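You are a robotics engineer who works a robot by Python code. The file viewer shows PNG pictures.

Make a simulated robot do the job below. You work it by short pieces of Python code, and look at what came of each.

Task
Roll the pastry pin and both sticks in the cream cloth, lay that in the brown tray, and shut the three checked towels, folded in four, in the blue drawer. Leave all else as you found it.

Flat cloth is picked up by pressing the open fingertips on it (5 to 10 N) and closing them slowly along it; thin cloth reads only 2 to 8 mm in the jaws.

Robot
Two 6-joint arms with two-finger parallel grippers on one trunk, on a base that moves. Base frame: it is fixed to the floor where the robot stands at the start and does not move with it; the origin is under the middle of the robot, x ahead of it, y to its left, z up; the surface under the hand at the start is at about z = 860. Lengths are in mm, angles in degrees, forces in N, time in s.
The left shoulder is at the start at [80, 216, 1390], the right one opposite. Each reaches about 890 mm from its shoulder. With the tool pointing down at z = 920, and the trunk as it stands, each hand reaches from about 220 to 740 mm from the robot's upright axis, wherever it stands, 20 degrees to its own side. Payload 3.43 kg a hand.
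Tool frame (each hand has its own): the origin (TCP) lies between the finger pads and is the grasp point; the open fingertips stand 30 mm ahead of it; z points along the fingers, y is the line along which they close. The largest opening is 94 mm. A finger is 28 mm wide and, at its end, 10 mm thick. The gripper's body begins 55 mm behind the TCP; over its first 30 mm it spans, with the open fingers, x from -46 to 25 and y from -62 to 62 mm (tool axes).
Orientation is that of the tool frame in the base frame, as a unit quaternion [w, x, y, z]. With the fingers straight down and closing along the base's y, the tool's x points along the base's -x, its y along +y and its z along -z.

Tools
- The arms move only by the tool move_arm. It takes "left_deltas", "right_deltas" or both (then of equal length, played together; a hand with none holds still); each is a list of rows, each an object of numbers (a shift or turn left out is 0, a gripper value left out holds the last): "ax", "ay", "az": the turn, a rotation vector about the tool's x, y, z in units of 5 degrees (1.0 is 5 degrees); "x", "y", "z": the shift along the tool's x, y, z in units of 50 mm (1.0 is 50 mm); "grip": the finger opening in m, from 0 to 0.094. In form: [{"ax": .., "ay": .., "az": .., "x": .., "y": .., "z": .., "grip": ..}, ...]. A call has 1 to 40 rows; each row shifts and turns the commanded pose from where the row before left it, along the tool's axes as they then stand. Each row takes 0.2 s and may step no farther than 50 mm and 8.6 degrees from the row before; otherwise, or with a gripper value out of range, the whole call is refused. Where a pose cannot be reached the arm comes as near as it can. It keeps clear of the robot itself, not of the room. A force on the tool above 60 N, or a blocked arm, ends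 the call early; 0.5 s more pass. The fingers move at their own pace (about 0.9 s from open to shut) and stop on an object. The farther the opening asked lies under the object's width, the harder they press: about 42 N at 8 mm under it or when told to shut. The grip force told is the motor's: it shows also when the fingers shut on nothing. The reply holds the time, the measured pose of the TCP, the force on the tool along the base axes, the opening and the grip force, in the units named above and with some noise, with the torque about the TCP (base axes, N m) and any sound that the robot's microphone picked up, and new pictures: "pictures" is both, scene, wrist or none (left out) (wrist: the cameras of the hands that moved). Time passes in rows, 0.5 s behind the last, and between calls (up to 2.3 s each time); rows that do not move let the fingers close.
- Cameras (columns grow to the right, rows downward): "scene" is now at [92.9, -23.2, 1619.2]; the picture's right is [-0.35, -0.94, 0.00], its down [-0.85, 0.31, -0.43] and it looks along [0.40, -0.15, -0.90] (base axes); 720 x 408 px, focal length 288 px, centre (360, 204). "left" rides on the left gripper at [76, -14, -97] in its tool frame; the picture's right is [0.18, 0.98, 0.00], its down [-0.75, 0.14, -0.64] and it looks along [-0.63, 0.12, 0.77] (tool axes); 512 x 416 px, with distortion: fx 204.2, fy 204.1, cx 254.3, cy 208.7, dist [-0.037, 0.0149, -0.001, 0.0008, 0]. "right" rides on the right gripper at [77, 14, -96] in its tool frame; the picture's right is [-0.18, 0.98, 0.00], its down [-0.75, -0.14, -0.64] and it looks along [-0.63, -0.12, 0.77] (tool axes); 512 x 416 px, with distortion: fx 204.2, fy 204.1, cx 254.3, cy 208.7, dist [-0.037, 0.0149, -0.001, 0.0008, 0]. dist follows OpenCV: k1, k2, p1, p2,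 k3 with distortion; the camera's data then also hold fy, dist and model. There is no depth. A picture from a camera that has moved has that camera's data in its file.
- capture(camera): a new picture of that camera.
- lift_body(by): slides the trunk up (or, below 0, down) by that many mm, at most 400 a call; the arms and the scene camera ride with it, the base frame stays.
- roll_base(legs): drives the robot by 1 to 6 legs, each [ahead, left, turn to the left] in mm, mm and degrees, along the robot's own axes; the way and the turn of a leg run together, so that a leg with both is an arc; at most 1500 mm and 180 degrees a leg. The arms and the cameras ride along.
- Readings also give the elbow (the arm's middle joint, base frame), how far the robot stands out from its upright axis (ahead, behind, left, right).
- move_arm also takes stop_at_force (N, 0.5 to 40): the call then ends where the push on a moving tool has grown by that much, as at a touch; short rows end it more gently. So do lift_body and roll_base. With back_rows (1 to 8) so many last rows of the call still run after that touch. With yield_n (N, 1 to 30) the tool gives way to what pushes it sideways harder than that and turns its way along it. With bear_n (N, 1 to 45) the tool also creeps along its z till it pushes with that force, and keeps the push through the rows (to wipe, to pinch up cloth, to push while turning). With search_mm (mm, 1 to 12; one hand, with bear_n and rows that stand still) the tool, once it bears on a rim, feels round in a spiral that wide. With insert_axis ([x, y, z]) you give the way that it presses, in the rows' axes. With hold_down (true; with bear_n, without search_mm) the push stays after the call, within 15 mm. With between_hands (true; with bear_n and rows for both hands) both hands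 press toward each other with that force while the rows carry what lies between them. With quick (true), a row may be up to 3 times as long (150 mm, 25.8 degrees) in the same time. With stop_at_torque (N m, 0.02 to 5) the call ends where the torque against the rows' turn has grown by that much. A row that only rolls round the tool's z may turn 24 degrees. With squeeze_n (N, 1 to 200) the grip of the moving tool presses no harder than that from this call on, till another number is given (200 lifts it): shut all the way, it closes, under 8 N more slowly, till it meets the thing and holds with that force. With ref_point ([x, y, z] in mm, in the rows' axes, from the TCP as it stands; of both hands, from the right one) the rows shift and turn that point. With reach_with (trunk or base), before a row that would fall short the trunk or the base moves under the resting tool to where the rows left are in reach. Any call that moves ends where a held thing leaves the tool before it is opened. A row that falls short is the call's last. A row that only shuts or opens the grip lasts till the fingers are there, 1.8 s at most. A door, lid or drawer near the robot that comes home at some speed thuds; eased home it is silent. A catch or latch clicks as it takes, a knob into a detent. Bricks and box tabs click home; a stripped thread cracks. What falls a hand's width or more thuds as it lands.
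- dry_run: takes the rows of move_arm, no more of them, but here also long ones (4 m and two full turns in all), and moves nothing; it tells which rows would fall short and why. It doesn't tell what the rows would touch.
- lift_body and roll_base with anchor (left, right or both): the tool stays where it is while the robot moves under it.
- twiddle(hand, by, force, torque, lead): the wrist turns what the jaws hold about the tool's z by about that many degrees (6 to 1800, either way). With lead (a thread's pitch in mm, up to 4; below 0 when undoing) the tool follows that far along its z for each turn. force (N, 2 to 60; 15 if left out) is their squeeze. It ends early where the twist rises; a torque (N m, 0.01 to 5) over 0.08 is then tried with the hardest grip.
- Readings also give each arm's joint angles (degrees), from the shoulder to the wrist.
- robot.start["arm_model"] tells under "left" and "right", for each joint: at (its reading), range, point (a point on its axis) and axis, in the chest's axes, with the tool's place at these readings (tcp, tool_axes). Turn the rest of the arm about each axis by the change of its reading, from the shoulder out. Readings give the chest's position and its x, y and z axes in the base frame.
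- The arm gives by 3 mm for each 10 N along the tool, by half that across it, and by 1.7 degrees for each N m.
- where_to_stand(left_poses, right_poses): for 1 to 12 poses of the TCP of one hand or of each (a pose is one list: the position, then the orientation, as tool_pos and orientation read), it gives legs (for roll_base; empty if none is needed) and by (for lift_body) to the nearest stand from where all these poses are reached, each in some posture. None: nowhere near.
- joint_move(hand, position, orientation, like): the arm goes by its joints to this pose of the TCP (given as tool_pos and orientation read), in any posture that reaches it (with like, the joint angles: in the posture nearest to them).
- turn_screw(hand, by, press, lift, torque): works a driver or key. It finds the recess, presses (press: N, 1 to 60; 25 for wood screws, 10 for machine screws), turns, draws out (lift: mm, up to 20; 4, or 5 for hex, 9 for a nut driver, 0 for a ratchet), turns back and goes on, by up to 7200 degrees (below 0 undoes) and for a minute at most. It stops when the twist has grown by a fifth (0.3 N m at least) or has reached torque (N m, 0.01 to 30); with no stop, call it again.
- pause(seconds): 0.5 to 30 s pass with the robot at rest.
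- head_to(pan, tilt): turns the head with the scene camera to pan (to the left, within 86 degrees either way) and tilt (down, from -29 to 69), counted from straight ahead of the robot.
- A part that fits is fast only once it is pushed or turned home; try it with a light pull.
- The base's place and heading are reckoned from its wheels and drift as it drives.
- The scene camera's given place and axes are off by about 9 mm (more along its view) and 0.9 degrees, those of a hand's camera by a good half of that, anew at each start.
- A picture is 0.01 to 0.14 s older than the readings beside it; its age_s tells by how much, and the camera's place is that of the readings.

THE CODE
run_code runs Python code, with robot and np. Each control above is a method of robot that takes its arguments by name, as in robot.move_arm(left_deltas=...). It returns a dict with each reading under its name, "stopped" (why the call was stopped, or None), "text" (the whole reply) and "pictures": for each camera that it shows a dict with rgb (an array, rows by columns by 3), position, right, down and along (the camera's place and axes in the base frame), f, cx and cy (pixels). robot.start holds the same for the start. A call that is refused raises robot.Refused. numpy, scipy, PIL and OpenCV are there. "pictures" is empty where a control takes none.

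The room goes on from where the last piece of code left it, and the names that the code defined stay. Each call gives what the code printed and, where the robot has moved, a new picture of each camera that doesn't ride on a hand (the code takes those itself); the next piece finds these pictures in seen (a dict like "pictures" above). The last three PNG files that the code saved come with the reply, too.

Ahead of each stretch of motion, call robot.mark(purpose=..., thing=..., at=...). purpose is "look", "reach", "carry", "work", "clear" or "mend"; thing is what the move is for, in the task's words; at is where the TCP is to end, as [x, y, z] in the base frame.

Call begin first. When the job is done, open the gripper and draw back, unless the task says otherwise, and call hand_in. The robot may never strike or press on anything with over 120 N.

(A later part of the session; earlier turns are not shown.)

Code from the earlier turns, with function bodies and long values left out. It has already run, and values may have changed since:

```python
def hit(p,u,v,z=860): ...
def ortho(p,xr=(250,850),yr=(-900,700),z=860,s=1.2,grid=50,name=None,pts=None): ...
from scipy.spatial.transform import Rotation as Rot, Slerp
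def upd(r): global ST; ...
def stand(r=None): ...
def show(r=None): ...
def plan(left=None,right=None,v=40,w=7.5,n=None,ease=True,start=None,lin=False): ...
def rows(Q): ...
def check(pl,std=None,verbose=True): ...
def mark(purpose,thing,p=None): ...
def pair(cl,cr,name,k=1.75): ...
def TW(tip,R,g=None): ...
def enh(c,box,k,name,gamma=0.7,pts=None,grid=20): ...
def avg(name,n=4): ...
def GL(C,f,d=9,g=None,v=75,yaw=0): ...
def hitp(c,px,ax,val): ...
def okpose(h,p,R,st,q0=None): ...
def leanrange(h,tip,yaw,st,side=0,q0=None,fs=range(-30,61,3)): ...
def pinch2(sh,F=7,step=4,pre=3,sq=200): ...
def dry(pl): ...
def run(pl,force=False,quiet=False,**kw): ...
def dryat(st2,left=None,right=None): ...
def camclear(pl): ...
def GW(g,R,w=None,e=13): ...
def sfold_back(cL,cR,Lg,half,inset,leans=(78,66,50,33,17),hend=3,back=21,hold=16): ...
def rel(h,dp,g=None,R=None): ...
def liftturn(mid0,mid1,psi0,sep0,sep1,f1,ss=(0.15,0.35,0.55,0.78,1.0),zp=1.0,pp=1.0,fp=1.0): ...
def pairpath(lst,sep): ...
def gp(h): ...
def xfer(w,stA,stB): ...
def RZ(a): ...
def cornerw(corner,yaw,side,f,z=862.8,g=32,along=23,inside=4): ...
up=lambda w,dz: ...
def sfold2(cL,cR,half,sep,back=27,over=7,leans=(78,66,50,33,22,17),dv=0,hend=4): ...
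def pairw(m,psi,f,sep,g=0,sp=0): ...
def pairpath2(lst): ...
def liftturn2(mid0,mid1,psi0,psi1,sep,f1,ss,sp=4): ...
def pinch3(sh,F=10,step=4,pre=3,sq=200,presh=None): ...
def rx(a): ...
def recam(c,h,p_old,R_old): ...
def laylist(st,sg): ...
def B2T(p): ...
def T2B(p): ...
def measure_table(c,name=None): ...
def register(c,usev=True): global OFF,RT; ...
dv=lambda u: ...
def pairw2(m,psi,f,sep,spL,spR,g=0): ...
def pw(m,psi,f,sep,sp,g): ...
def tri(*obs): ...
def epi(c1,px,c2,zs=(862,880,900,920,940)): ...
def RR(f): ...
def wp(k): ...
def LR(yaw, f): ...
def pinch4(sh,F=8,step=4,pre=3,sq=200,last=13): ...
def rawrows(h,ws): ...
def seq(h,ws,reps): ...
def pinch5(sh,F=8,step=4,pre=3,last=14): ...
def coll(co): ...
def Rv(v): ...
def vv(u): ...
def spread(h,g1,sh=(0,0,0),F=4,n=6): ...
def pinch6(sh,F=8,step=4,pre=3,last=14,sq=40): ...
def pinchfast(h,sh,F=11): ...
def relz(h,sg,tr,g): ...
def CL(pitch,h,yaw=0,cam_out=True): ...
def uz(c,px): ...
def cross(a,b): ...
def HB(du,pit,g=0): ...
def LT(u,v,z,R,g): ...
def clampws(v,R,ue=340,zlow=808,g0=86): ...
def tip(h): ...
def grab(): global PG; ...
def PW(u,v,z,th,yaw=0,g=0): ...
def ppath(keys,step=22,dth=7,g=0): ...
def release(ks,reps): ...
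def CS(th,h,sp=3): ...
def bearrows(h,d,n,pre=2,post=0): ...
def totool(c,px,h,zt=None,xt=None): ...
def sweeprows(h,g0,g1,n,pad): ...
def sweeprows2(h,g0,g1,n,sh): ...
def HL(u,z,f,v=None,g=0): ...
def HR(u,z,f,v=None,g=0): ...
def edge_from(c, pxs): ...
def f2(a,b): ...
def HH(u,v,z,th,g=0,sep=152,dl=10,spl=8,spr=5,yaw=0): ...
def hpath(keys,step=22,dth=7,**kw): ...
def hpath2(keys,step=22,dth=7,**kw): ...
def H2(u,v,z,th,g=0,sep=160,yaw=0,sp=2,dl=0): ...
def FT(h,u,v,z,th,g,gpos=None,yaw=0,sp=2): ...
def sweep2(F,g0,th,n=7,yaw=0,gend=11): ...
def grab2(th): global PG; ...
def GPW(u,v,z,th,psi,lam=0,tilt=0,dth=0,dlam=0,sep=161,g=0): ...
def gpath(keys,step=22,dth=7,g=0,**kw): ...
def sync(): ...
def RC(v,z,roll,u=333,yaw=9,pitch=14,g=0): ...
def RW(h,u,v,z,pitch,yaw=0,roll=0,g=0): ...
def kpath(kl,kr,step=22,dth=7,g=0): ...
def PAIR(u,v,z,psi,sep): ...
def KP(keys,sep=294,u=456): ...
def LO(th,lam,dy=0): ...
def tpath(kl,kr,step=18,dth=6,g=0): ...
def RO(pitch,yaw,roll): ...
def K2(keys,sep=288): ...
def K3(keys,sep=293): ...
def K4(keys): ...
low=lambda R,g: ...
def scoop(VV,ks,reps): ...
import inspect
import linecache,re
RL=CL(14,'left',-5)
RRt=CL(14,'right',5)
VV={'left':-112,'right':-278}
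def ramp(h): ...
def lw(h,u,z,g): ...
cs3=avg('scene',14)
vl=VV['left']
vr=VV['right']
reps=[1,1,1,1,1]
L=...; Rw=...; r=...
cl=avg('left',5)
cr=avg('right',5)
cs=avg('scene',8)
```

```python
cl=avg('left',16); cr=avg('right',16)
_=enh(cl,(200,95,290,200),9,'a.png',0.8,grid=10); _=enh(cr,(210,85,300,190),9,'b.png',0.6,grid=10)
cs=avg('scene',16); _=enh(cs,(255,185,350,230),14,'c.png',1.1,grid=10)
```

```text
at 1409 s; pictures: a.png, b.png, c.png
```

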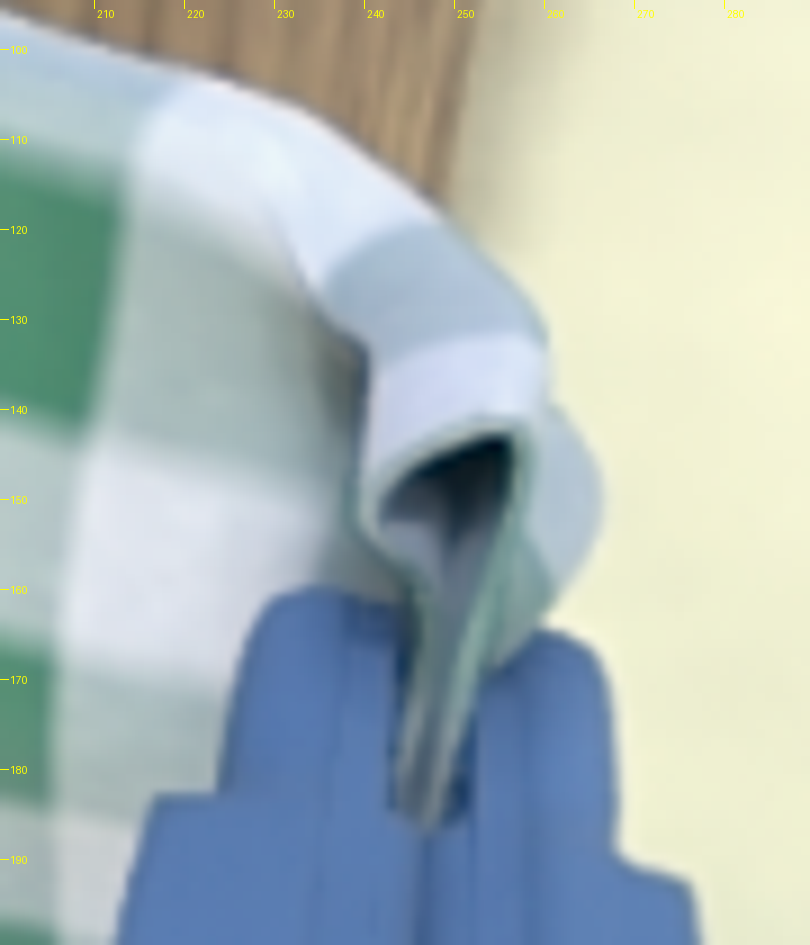

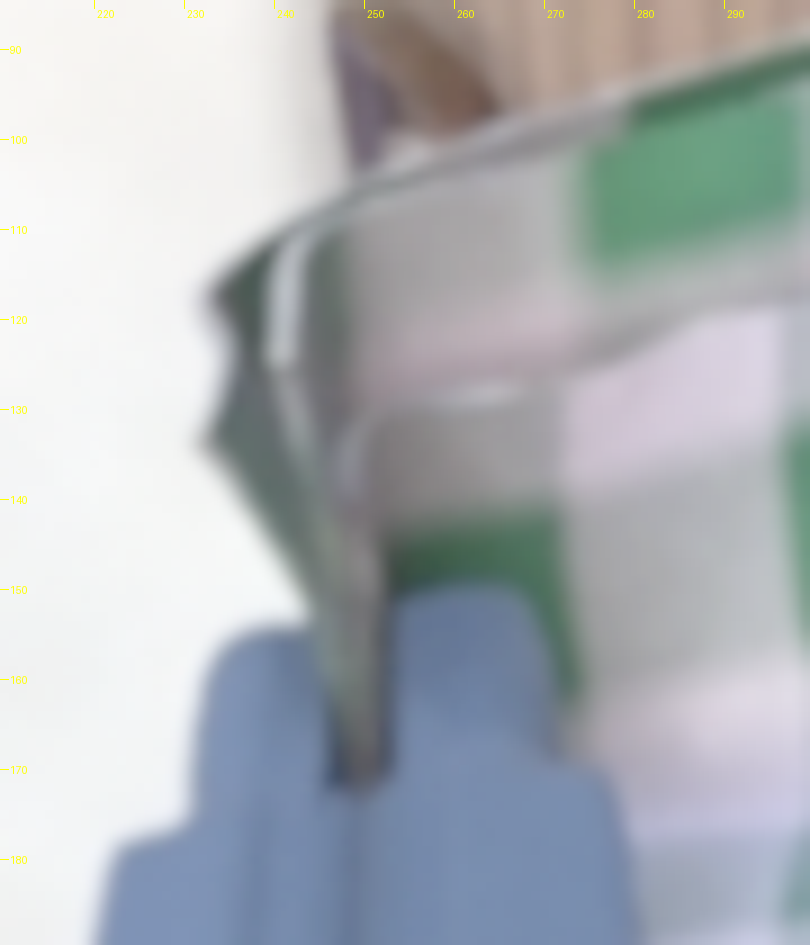

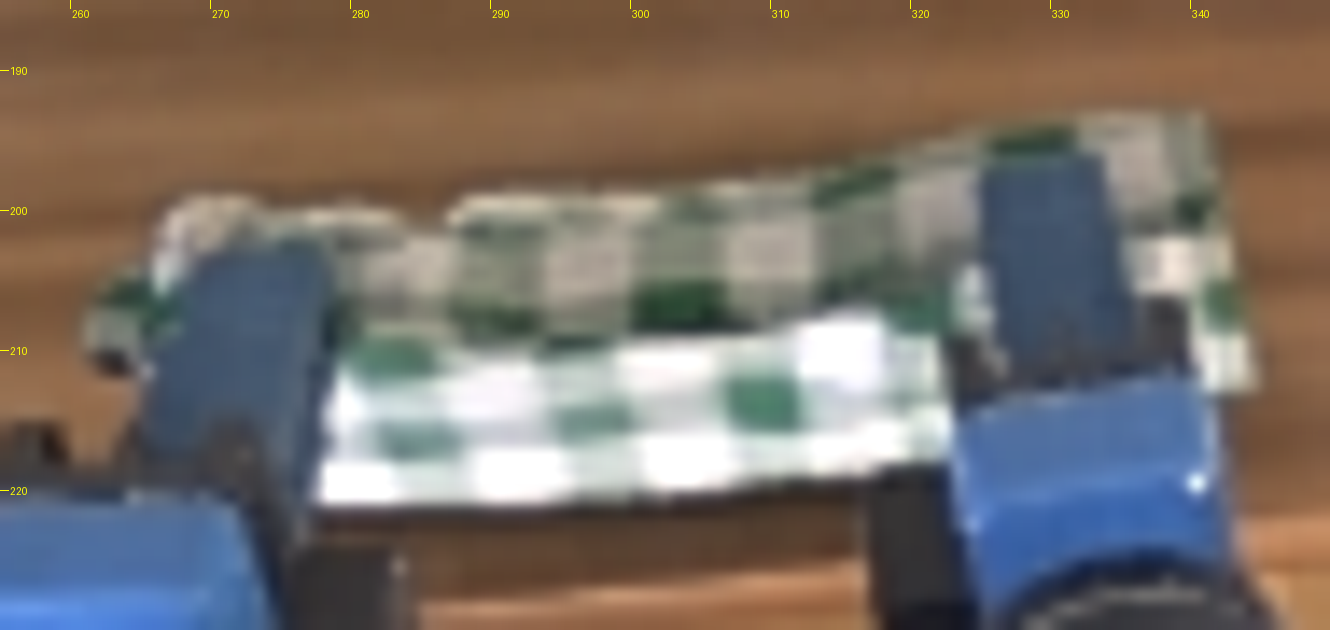

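```python
grab2(14); M=PG['M']
print(tri((cl,(103,61)),(cs,(277,221))))
mark('carry','green checked towel',[313,-212,1060])
K=[(M[0],M[1],M[2],14,0),(342,M[1]-5,1030,18,0),(340,M[1]-18,1048,24,0)]
r=run(ppath(K,step=10,dth=3))
cl=avg('left',6); cr=avg('right',6); pair(cl,cr,'p.png')
cs=avg('scene',10); _=enh(cs,(230,150,380,280),7,'c.png',1.0)
```

```text
[ 341.3 -195.4 1010.2] 14 [ -1.6 165.3  -1.1]
(array([376.1, -79.3, 872.4]), [7.9, 7.9])
 check left rows 6 err 0.1@1 min [  -1.  -11.   96.    7.  -33. -129.] max [  2. -10. 109.  38. -12. -96.] dq 9 elbow zmin 1133 lowest 970.7
 check right rows 6 err 0.0@5 min [-40.   1.  81. -74. -44. -42.] max [-37.   3.  97. -43. -35. -10.] dq 7 elbow zmin 1135 lowest 971.2
left p [ 311.8 -128.  1060.4] z [ 0.91 -0.09 -0.41] y [ 0.41 -0.02  0.91] w 3.8 gf 41.9 F [-0.   2.2 -2.9] q [ -1 -10 109   7 -33 -96]
right p [ 313.4 -298.  1061.3] z [ 0.91  0.09 -0.4 ] y [-0.4  -0.02 -0.91] w 3.4 gf 32.9 F [-1.8  0.  -5.3] q [-37   2  97 -43 -44 -42]
stand [-246.7 -319.    -0.  1496.5] t 1410.5 stopped None ["left joints allow a turn about the tool's z of: [70.0, -270.0]", "right joints allow a turn about the tool's z of: [210.0, -130.0]"]
at 1411 s; pictures: scene, p.png, c.png
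```

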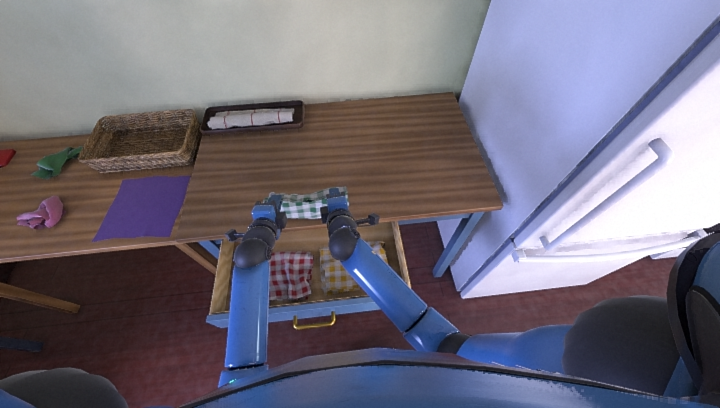

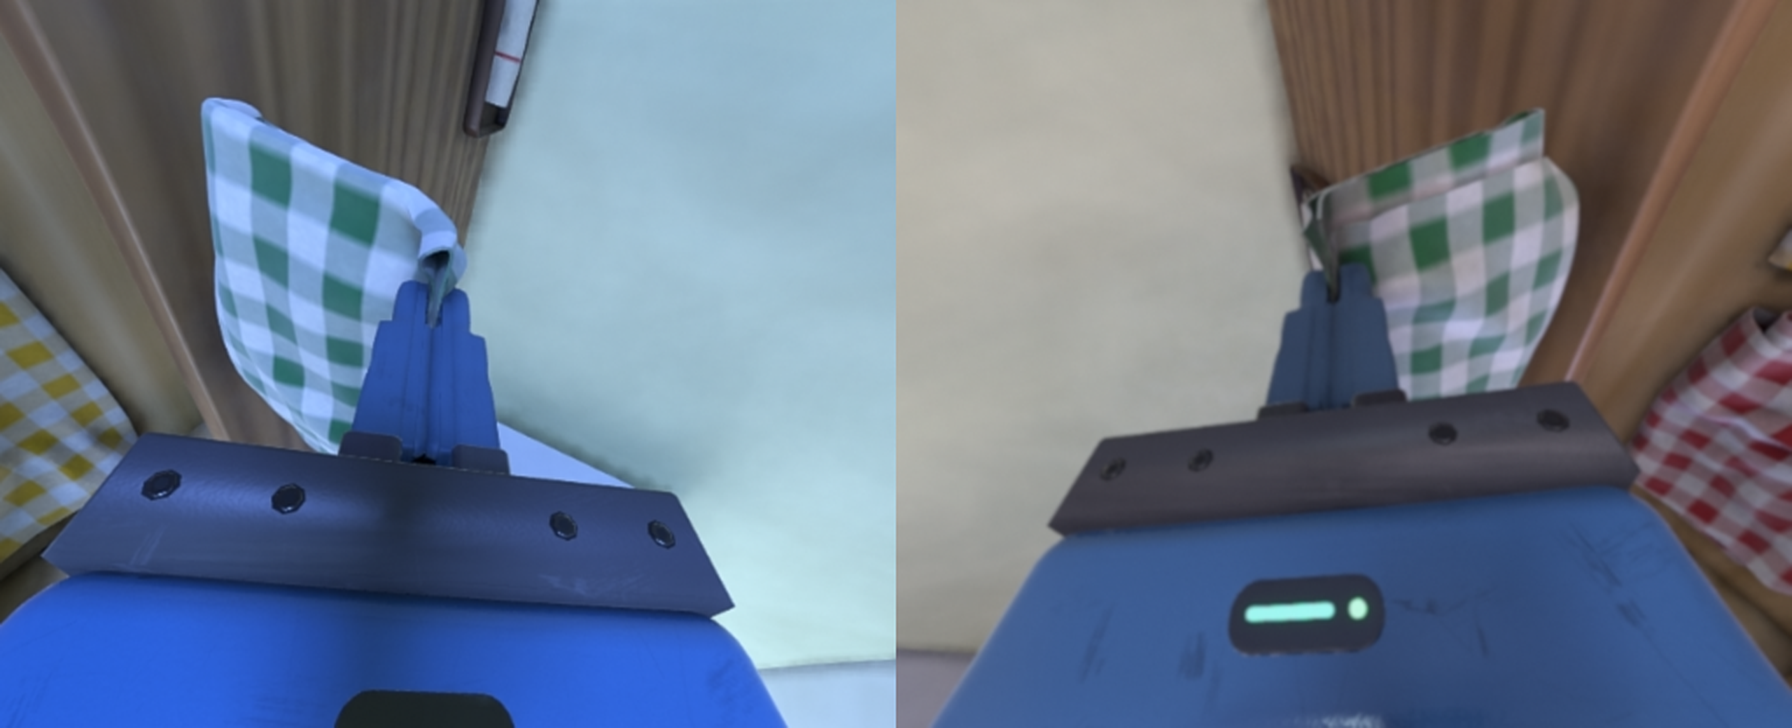

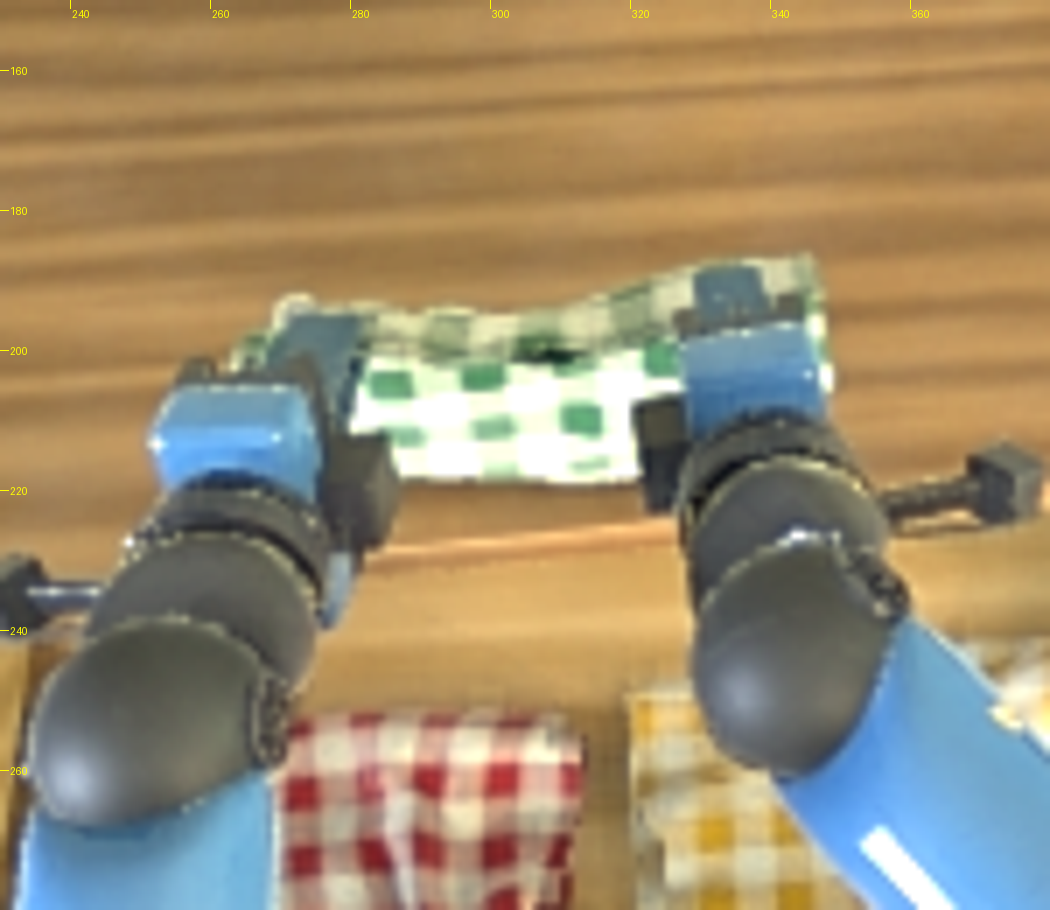

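```python
cr=avg('right',16); cl=avg('left',10)
_=enh(cr,(215,45,405,235),5.5,'b.png',0.6,grid=10); _=enh(cl,(100,40,290,270),4.5,'a.png',0.8,grid=10)
print(tri((cl,(124,195)),(cr,(388,135))))
for px in ((369,64),(369,88),(381,97),(389,115),(385,150),(365,200)):
    print(px,[hitp(cr,px,0,u).round().tolist() for u in (345,355,365)])
for px in ((117,58),(121,130),(125,190),(140,222)):
    print(px,[hitp(cl,px,0,u).round().tolist() for u in (345,355,365)])
```

```text
(array([ 362.7, -254.1,  873.1]), [4.1, 4.1])
(369, 64) [[345.0, -339.0, 950.0], [355.0, -336.0, 938.0], [365.0, -333.0, 927.0]]
(369, 88) [[345.0, -323.0, 945.0], [355.0, -319.0, 933.0], [365.0, -314.0, 922.0]]
(381, 97) [[345.0, -313.0, 929.0], [355.0, -307.0, 917.0], [365.0, -302.0, 904.0]]
(389, 115) [[345.0, -294.0, 913.0], [355.0, -287.0, 899.0], [365.0, -280.0, 885.0]]
(385, 150) [[345.0, -256.0, 904.0], [355.0, -246.0, 889.0], [365.0, -235.0, 874.0]]
(365, 200) [[345.0, -189.0, 912.0], [355.0, -174.0, 897.0], [365.0, -158.0, 883.0]]
(117, 58) [[345.0, -84.0, 942.0], [355.0, -88.0, 929.0], [365.0, -91.0, 916.0]]
(121, 130) [[345.0, -139.0, 925.0], [355.0, -148.0, 911.0], [365.0, -156.0, 896.0]]
(125, 190) [[345.0, -220.0, 901.0], [355.0, -235.0, 884.0], [365.0, -251.0, 867.0]]
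(140, 222) [[345.0, -272.0, 909.0], [355.0, -292.0, 892.0], [365.0, -312.0, 876.0]]
at 1411 s; pictures: b.png, a.png
```

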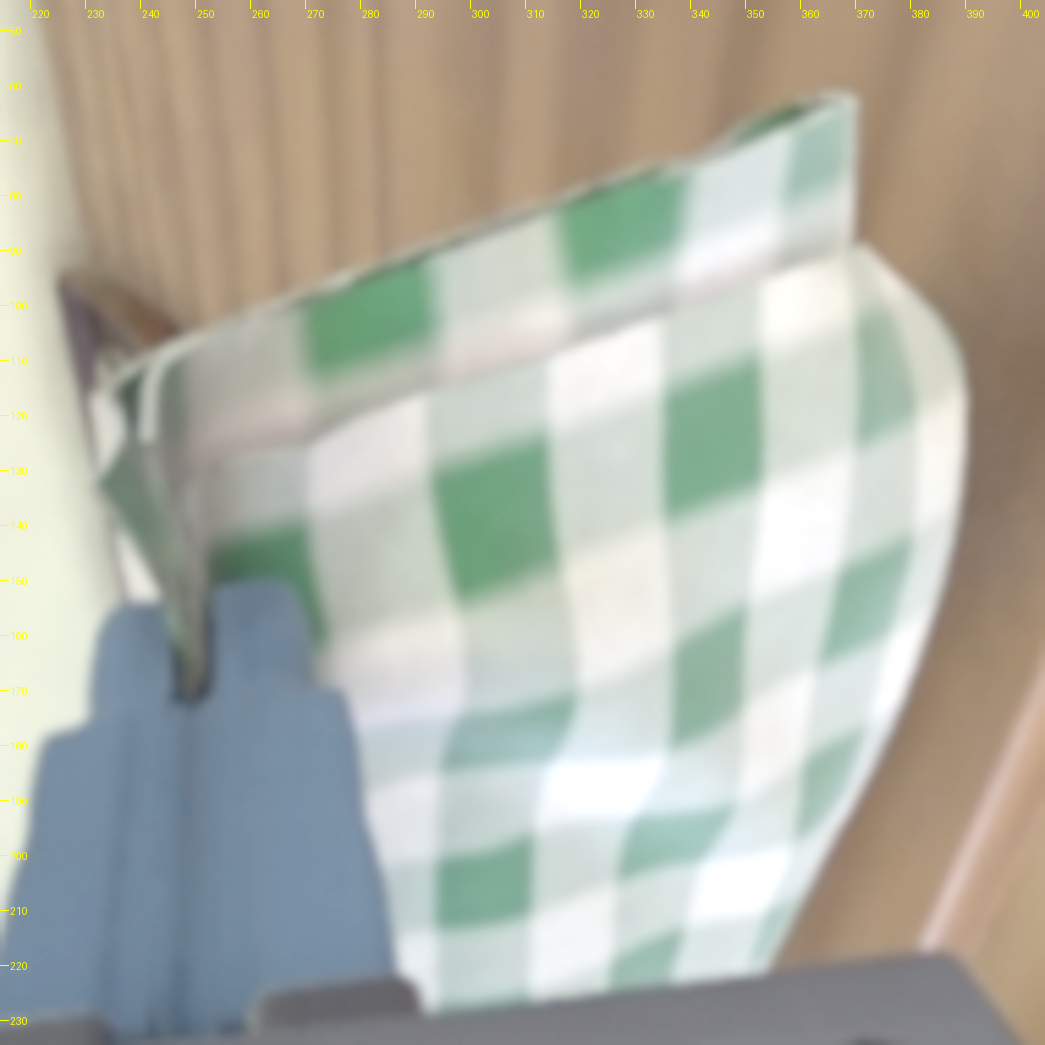

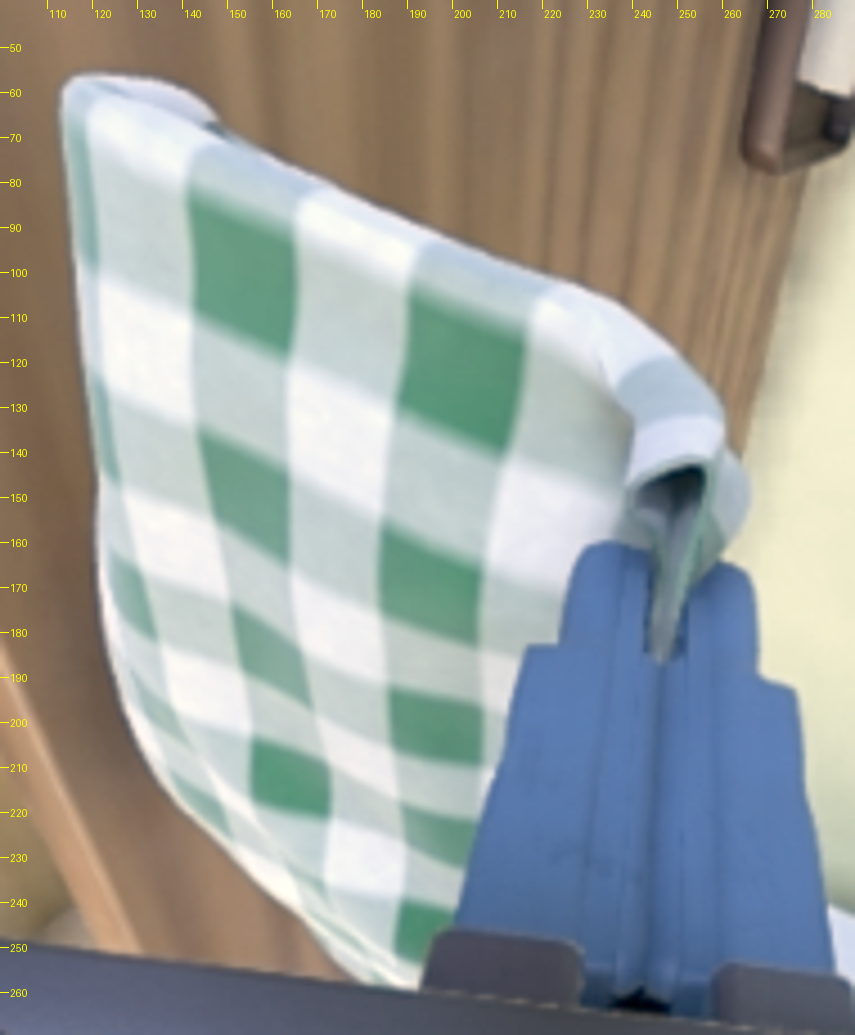

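```python
VC=-331
mark('carry','green checked towel',[270,VC,1075])
K=[(340,M[1]-18,1048,24,0),(328,-255,1064,30,0),(306,-305,1064,35,0),(294,VC,1056,38,0)]
r=run(ppath(K,step=13,dth=3))
cl=avg('left',6); cr=avg('right',6); pair(cl,cr,'p.png')
cs=avg('scene',10); _=enh(cs,(280,160,430,290),7,'c.png',1.0)
```

```text
check left rows 12 err 0.1@12 min [-24. -10. 109. -16. -60. -96.] max [ -1.  -7. 117.   7. -33. -68.] dq 4 elbow zmin 1132 lowest 1025.9
 check right rows 12 err 0.1@12 min [-37.  -9.  97. -43. -58. -72.] max [-20.   2. 117. -13. -44. -42.] dq 4 elbow zmin 1132 lowest 1026.5
left p [ 269.6 -246.3 1074.1] z [ 0.78 -0.09 -0.62] y [ 0.62 -0.03  0.78] w 3.6 gf 41.7 F [ 2.4 -0.1 -2.4] q [-24  -7 116 -16 -60 -68]
right p [ 271.1 -416.9 1074.1] z [ 0.79  0.08 -0.61] y [-0.61 -0.02 -0.79] w 3.4 gf 32.5 F [ 0.1  0.5 -3.8] q [-20  -9 118 -13 -58 -72]
stand [-246.6 -318.8   -0.  1496.5] t 1413.7 stopped None ["left joints allow a turn about the tool's z of: [100.0, -240.0]", "right joints allow a turn about the tool's z of: [240.0, -100.0]"]
at 1414 s; pictures: scene, p.png, c.png
```

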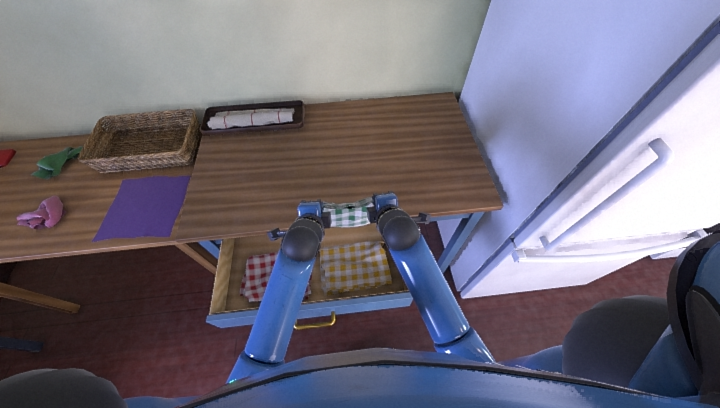

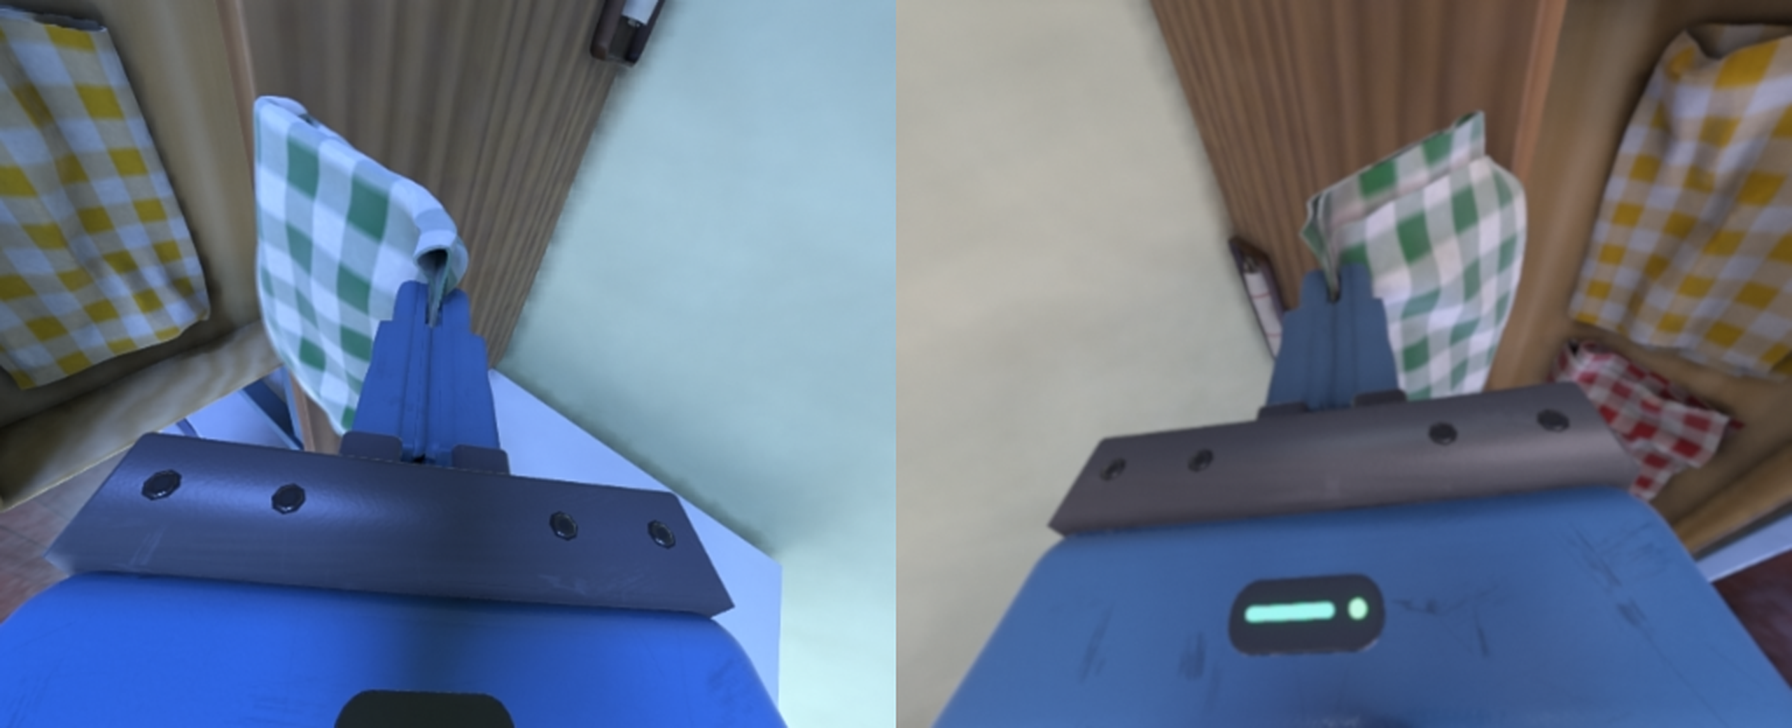

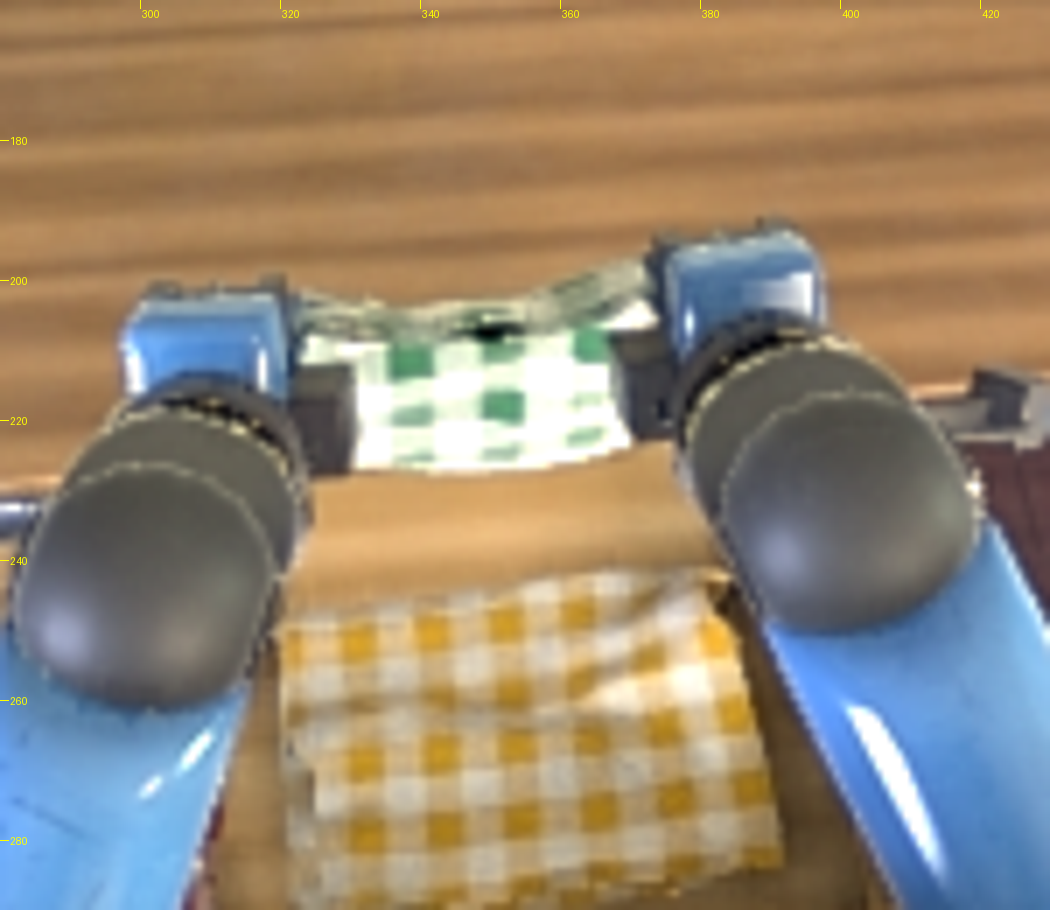

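```python
mark('carry','green checked towel',[200,VC,822])
K=[(294,VC,1056,38,0),(296,VC,985,48,0),(297,VC,915,59,0),(282,VC,868,65,0),(248,VC,825,71,0),(208,VC,793,76,0)]
r=run(ppath(K,step=14,dth=3.5))
cl=avg('left',8); cr=avg('right',8); pair(cl,cr,'p.png')
cs=avg('scene',12)
_=ortho(cs,(80,400),(-520,-160),z=748,s=3,grid=20,name='a.png')
```

```text
check left rows 23 err 0.2@2 min [-24.  -7.  75. -16. -63. -72.] max [-20.   3. 116.  -0. -60. -68.] dq 3 elbow zmin 1132 lowest 790.1
 check right rows 23 err 0.2@2 min [-20.  -9.  76. -13. -62. -76.] max [-16.   2. 117.   1. -58. -72.] dq 3 elbow zmin 1132 lowest 789.1
left p [ 199.8 -245.1  822.6] z [ 0.24 -0.08 -0.97] y [ 0.97 -0.01  0.24] w 3.6 gf 42.4 F [ 1.7 -2.   1.5] q [-22   1  75  -1 -61 -69]
right p [ 200.6 -416.5  822.4] z [ 0.24  0.09 -0.97] y [-0.97 -0.03 -0.24] w 3.4 gf 33.3 F [ 1.6  1.5 -0.9] q [-18   0  76   1 -61 -75]
stand [-246.8 -319.    -0.  1496.5] t 1419.0 stopped None ["left joints allow a turn about the tool's z of: [100.0, -240.0]", "right joints allow a turn about the tool's z of: [240.0, -90.0]"]
at 1419 s; pictures: scene, p.png, a.png
```

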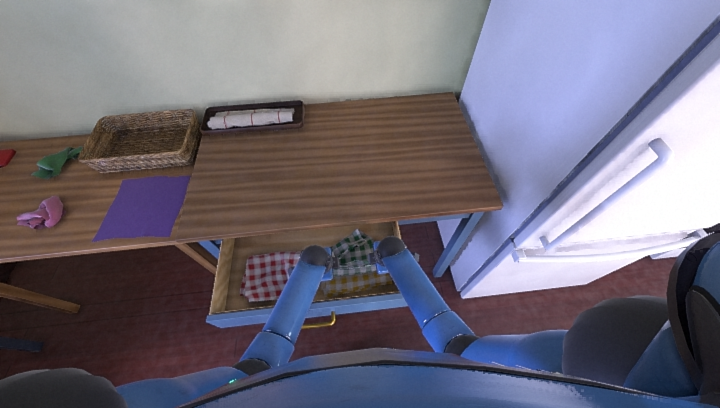

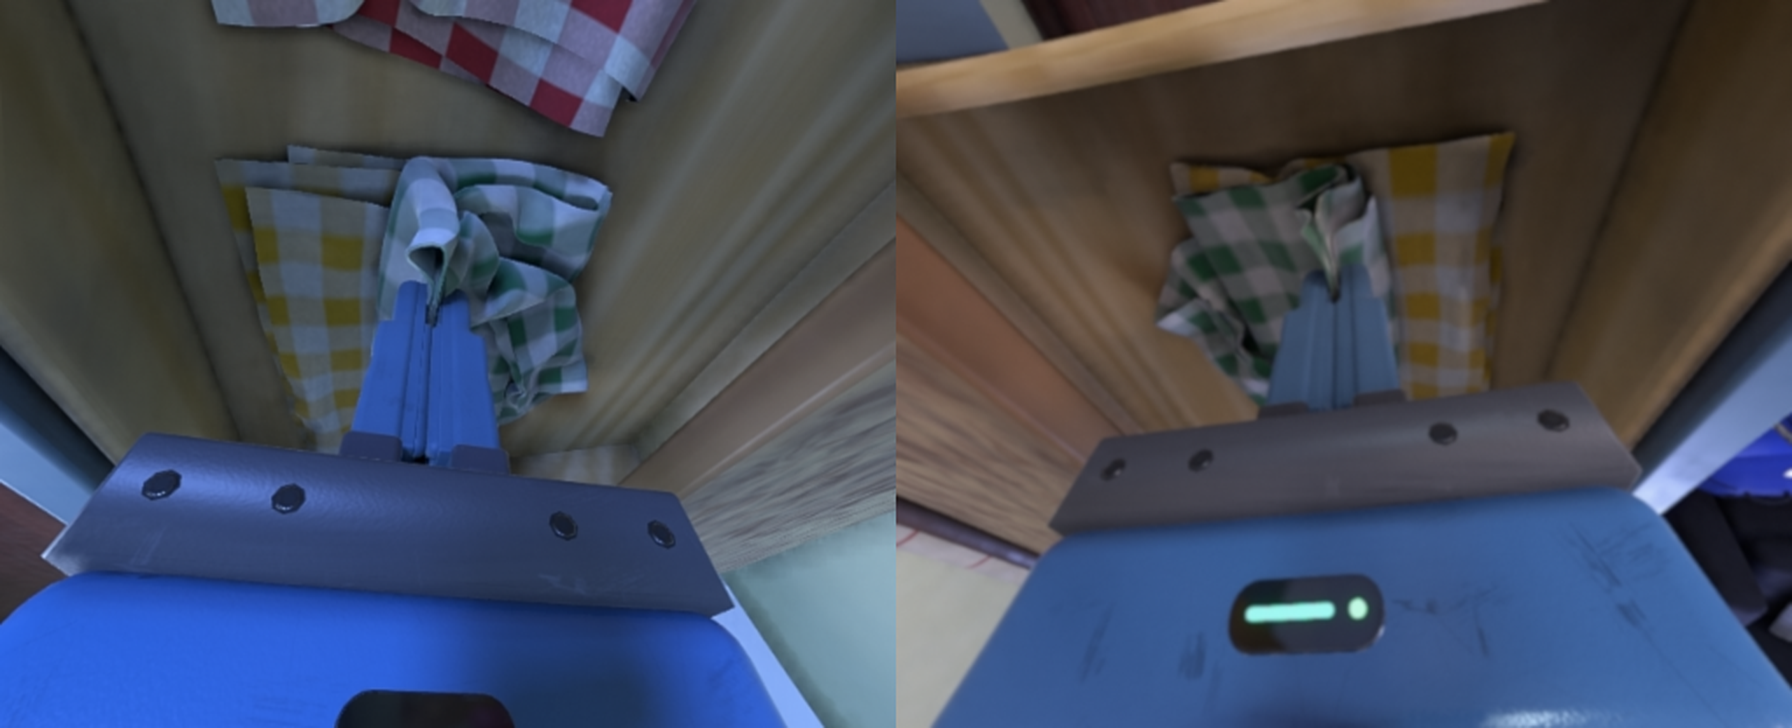

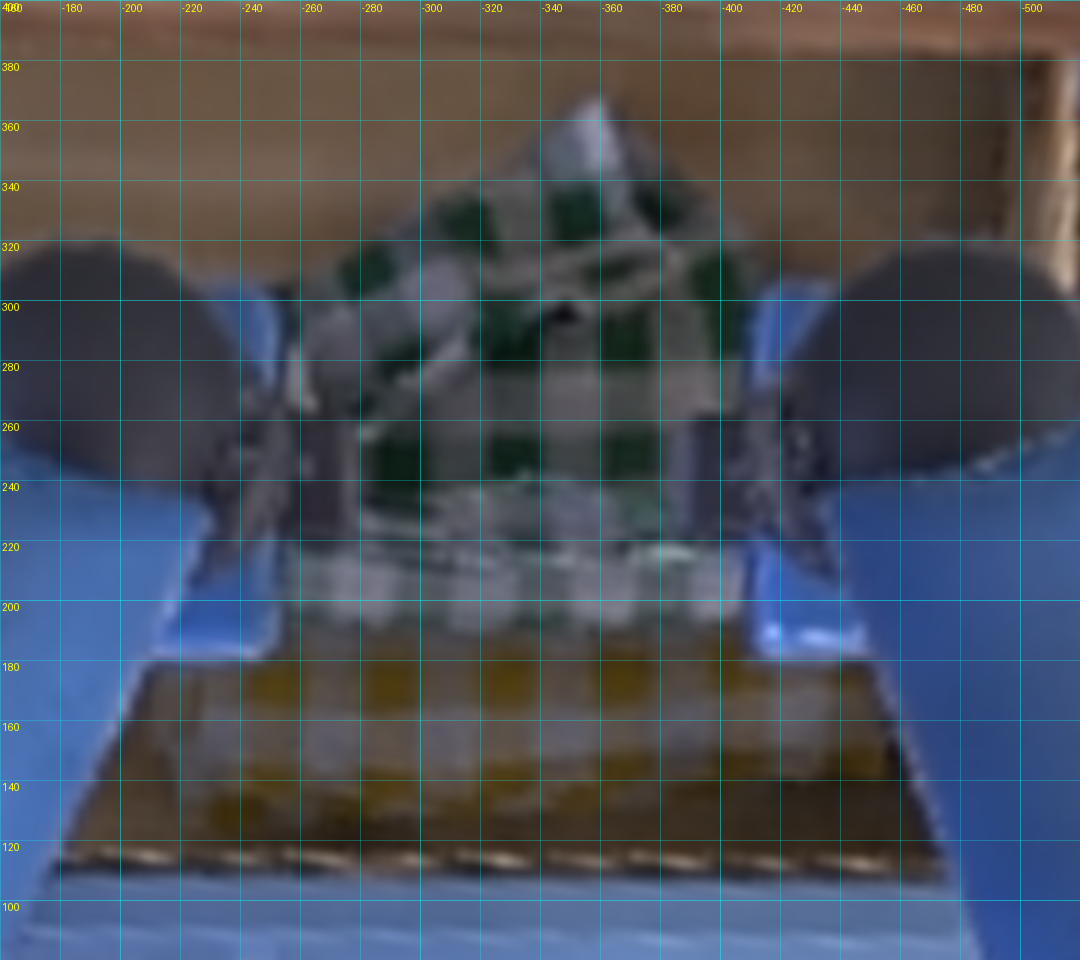

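```python
cl=avg('left',16); cr=avg('right',16); cs=avg('scene',20)
_=enh(cl,(210,75,370,265),5.5,'a.png',0.7,grid=10); _=enh(cr,(135,75,300,245),6,'b.png',0.6,grid=10); _=enh(cs,(315,215,400,295),12,'c.png',0.6,grid=10)
print(tri((cl,(335,223)),(cr,(149,186)),(cs,(357.5,229.5))))
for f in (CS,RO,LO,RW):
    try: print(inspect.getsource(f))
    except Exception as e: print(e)
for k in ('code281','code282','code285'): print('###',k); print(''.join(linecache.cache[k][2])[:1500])
```

```text
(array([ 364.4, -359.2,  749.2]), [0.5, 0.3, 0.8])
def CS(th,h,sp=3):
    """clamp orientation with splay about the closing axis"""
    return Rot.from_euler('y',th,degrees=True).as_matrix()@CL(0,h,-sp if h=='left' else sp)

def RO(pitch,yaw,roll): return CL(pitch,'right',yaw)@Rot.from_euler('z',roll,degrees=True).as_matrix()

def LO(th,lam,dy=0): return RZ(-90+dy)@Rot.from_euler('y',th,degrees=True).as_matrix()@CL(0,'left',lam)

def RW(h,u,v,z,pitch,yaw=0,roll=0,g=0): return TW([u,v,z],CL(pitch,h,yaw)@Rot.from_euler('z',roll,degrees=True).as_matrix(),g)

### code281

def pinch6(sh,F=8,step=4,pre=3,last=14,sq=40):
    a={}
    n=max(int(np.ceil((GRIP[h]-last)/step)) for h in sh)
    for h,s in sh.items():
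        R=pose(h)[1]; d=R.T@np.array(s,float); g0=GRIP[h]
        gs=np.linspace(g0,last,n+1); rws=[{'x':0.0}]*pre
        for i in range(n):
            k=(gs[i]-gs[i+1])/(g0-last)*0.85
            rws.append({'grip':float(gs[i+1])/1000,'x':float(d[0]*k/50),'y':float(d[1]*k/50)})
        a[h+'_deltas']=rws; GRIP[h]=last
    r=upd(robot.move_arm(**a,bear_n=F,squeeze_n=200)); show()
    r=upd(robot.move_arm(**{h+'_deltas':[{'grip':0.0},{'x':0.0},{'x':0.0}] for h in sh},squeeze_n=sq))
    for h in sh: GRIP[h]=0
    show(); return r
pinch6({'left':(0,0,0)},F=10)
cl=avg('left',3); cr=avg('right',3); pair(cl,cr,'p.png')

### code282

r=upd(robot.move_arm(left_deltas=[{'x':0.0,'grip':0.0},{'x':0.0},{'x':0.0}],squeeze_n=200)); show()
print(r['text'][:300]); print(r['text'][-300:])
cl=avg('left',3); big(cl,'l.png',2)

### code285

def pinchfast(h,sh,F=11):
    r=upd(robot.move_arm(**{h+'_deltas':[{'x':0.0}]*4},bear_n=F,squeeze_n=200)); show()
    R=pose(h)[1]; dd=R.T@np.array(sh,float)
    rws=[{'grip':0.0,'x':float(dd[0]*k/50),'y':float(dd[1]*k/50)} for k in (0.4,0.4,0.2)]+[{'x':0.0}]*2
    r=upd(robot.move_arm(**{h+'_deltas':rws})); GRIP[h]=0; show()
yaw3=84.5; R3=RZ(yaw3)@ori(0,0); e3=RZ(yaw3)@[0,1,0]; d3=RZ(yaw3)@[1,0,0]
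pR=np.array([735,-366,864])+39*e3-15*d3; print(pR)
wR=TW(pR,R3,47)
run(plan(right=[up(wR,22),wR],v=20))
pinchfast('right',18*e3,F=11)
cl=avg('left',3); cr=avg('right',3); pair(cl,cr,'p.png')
at 1419 s; pictures: a.png, b.png, c.png
```

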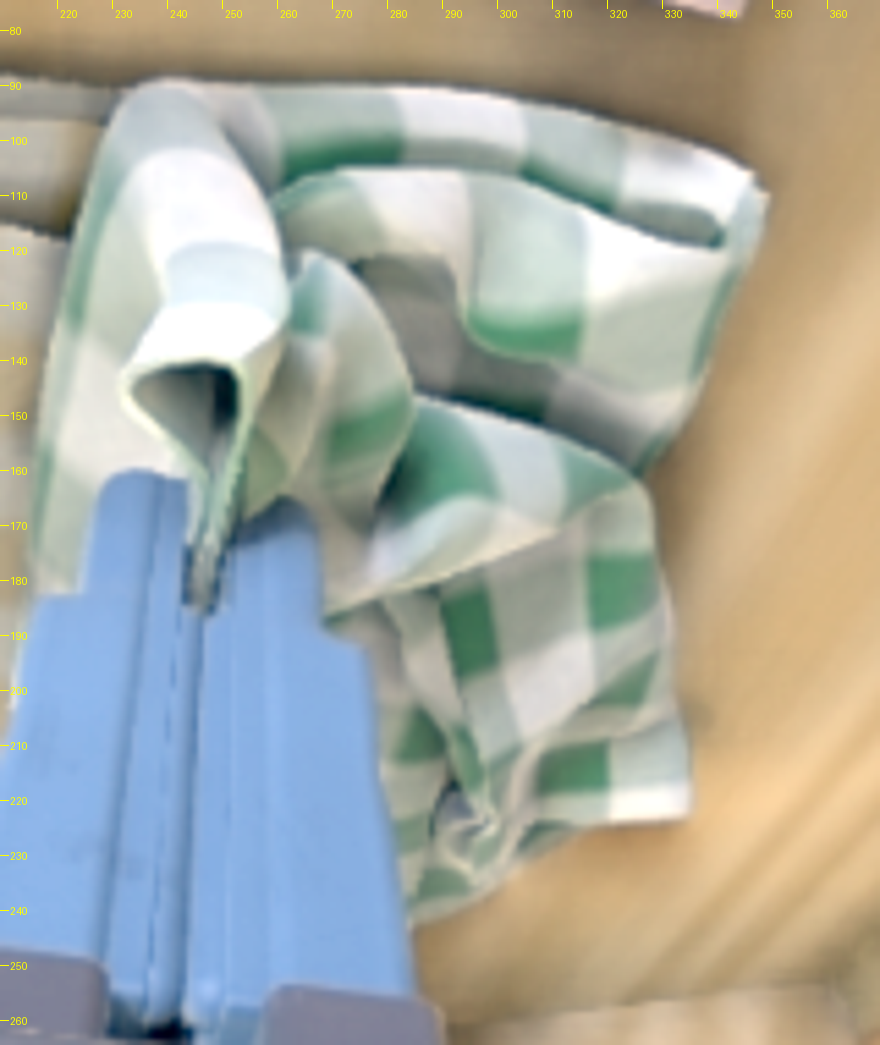

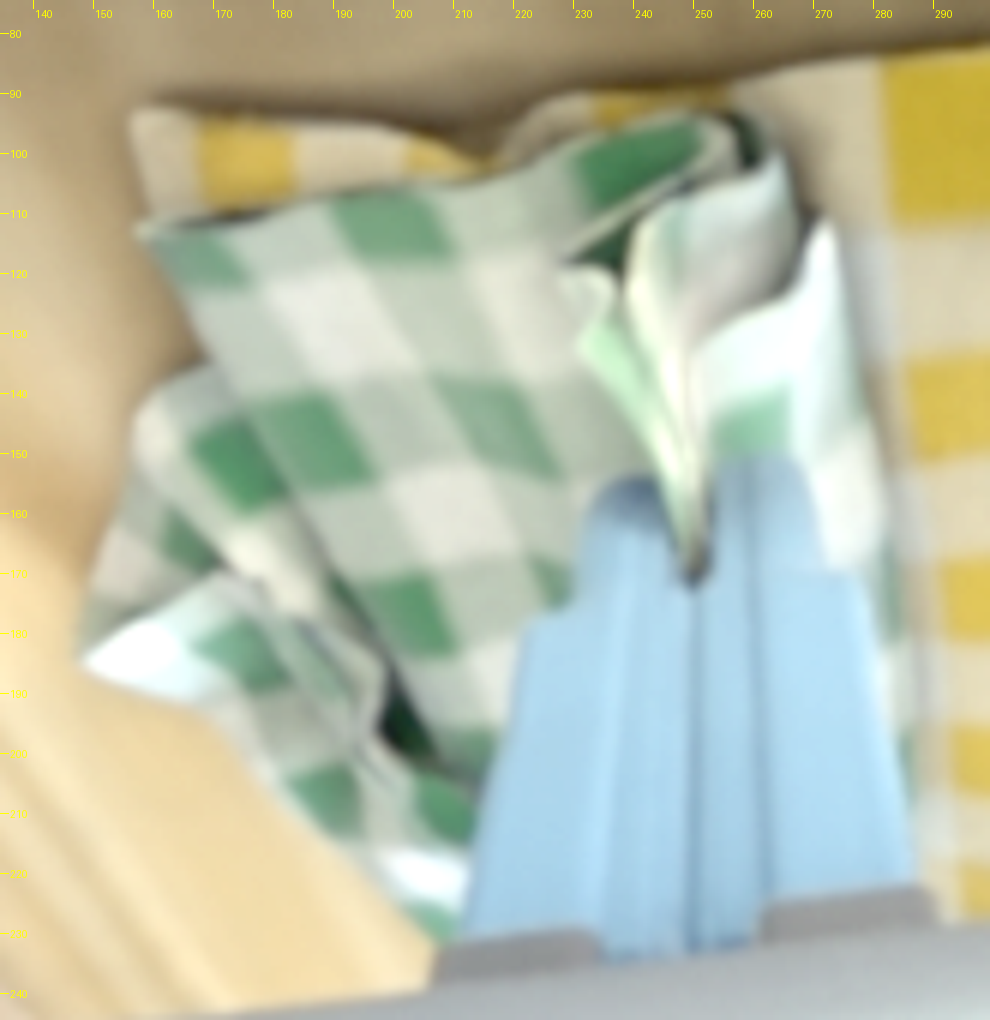

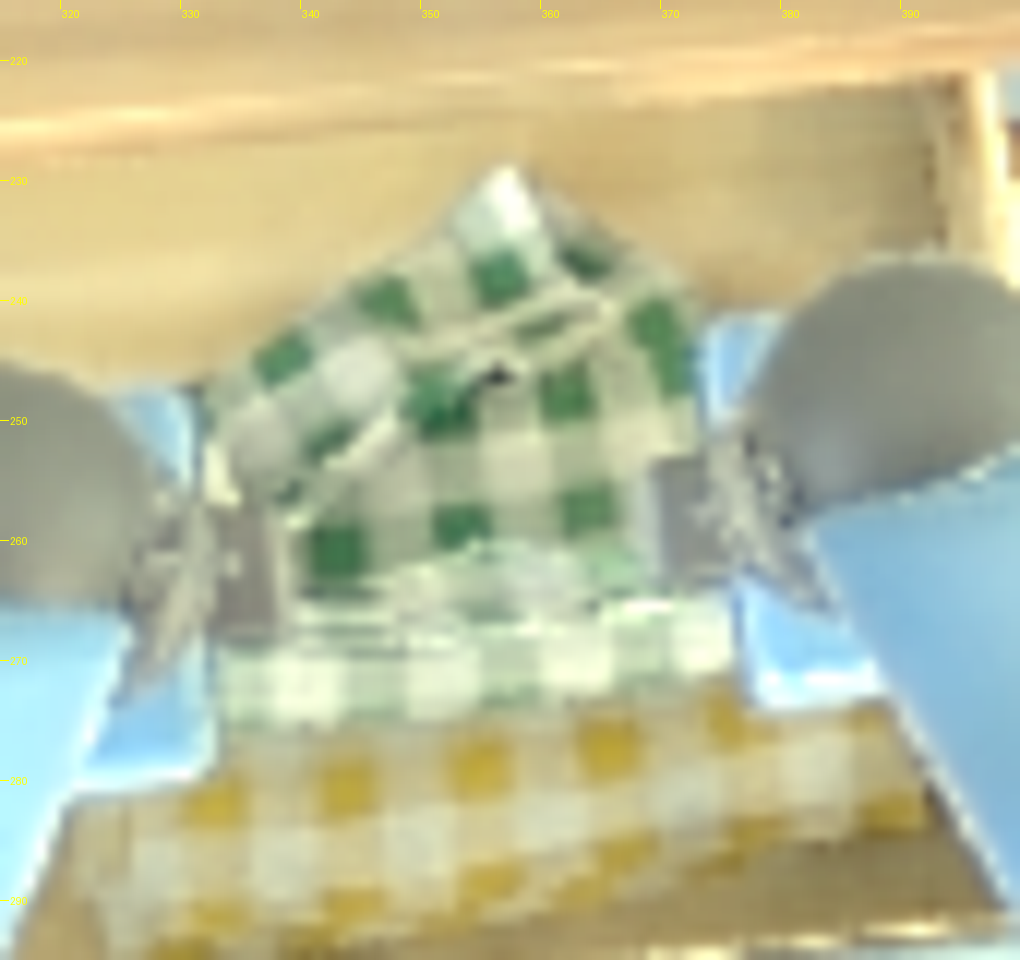

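```python
print('fold left',hit(cl,347,110,748).round(),'fold right',hit(cr,158,112,755).round(), 'yellow rear right',hit(cr,157,93,740).round())
def RP(th,yaw=0): return CL(th,'right',yaw)@Rot.from_euler('z',90,degrees=True).as_matrix()
print(RP(50).round(2))
st=stand()
ws=[TW([165,-414,790],CL(80,'right',5),30),TW([200,-400,850],CL(70,'right',5)@Rot.from_euler('z',45,degrees=True).as_matrix(),40),TW([290,-375,810],RP(55),50),TW([348,-362,743],RP(49),50),TW([290,-390,830],RP(62),0),TW([220,-420,820],RP(78),0),TW([155,-436,765],RP(88),0)]
pl=plan(right=ws,v=25,w=7); _=check(pl)
print(robot.dry_run(right_deltas=rows(pl['right'])[:40])['text'][:400])
```

```text
fold left [ 298. -209.  748.] fold right [ 296. -448.  755.] yellow rear right [ 301. -458.  740.]
[[-0.77 -0.    0.64]
 [-0.    1.    0.  ]
 [-0.64 -0.   -0.77]]
 check right rows 34 err 17.4@22 min [-26.  -6.   9. -81. -72. -75.] max [-17.  31.  91.   1. -14. 100.] dq 43 elbow zmin 1132 lowest 734.8
right hand would fall short: row 21, 22 (row 21: the arm is stretched; short by 10.0 mm and 1.0 degrees; another posture of the arm reaches the last pose; with reach_with the robot looks for a place from which the rows are in reach)
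at 1419 s; pictures: scene
```

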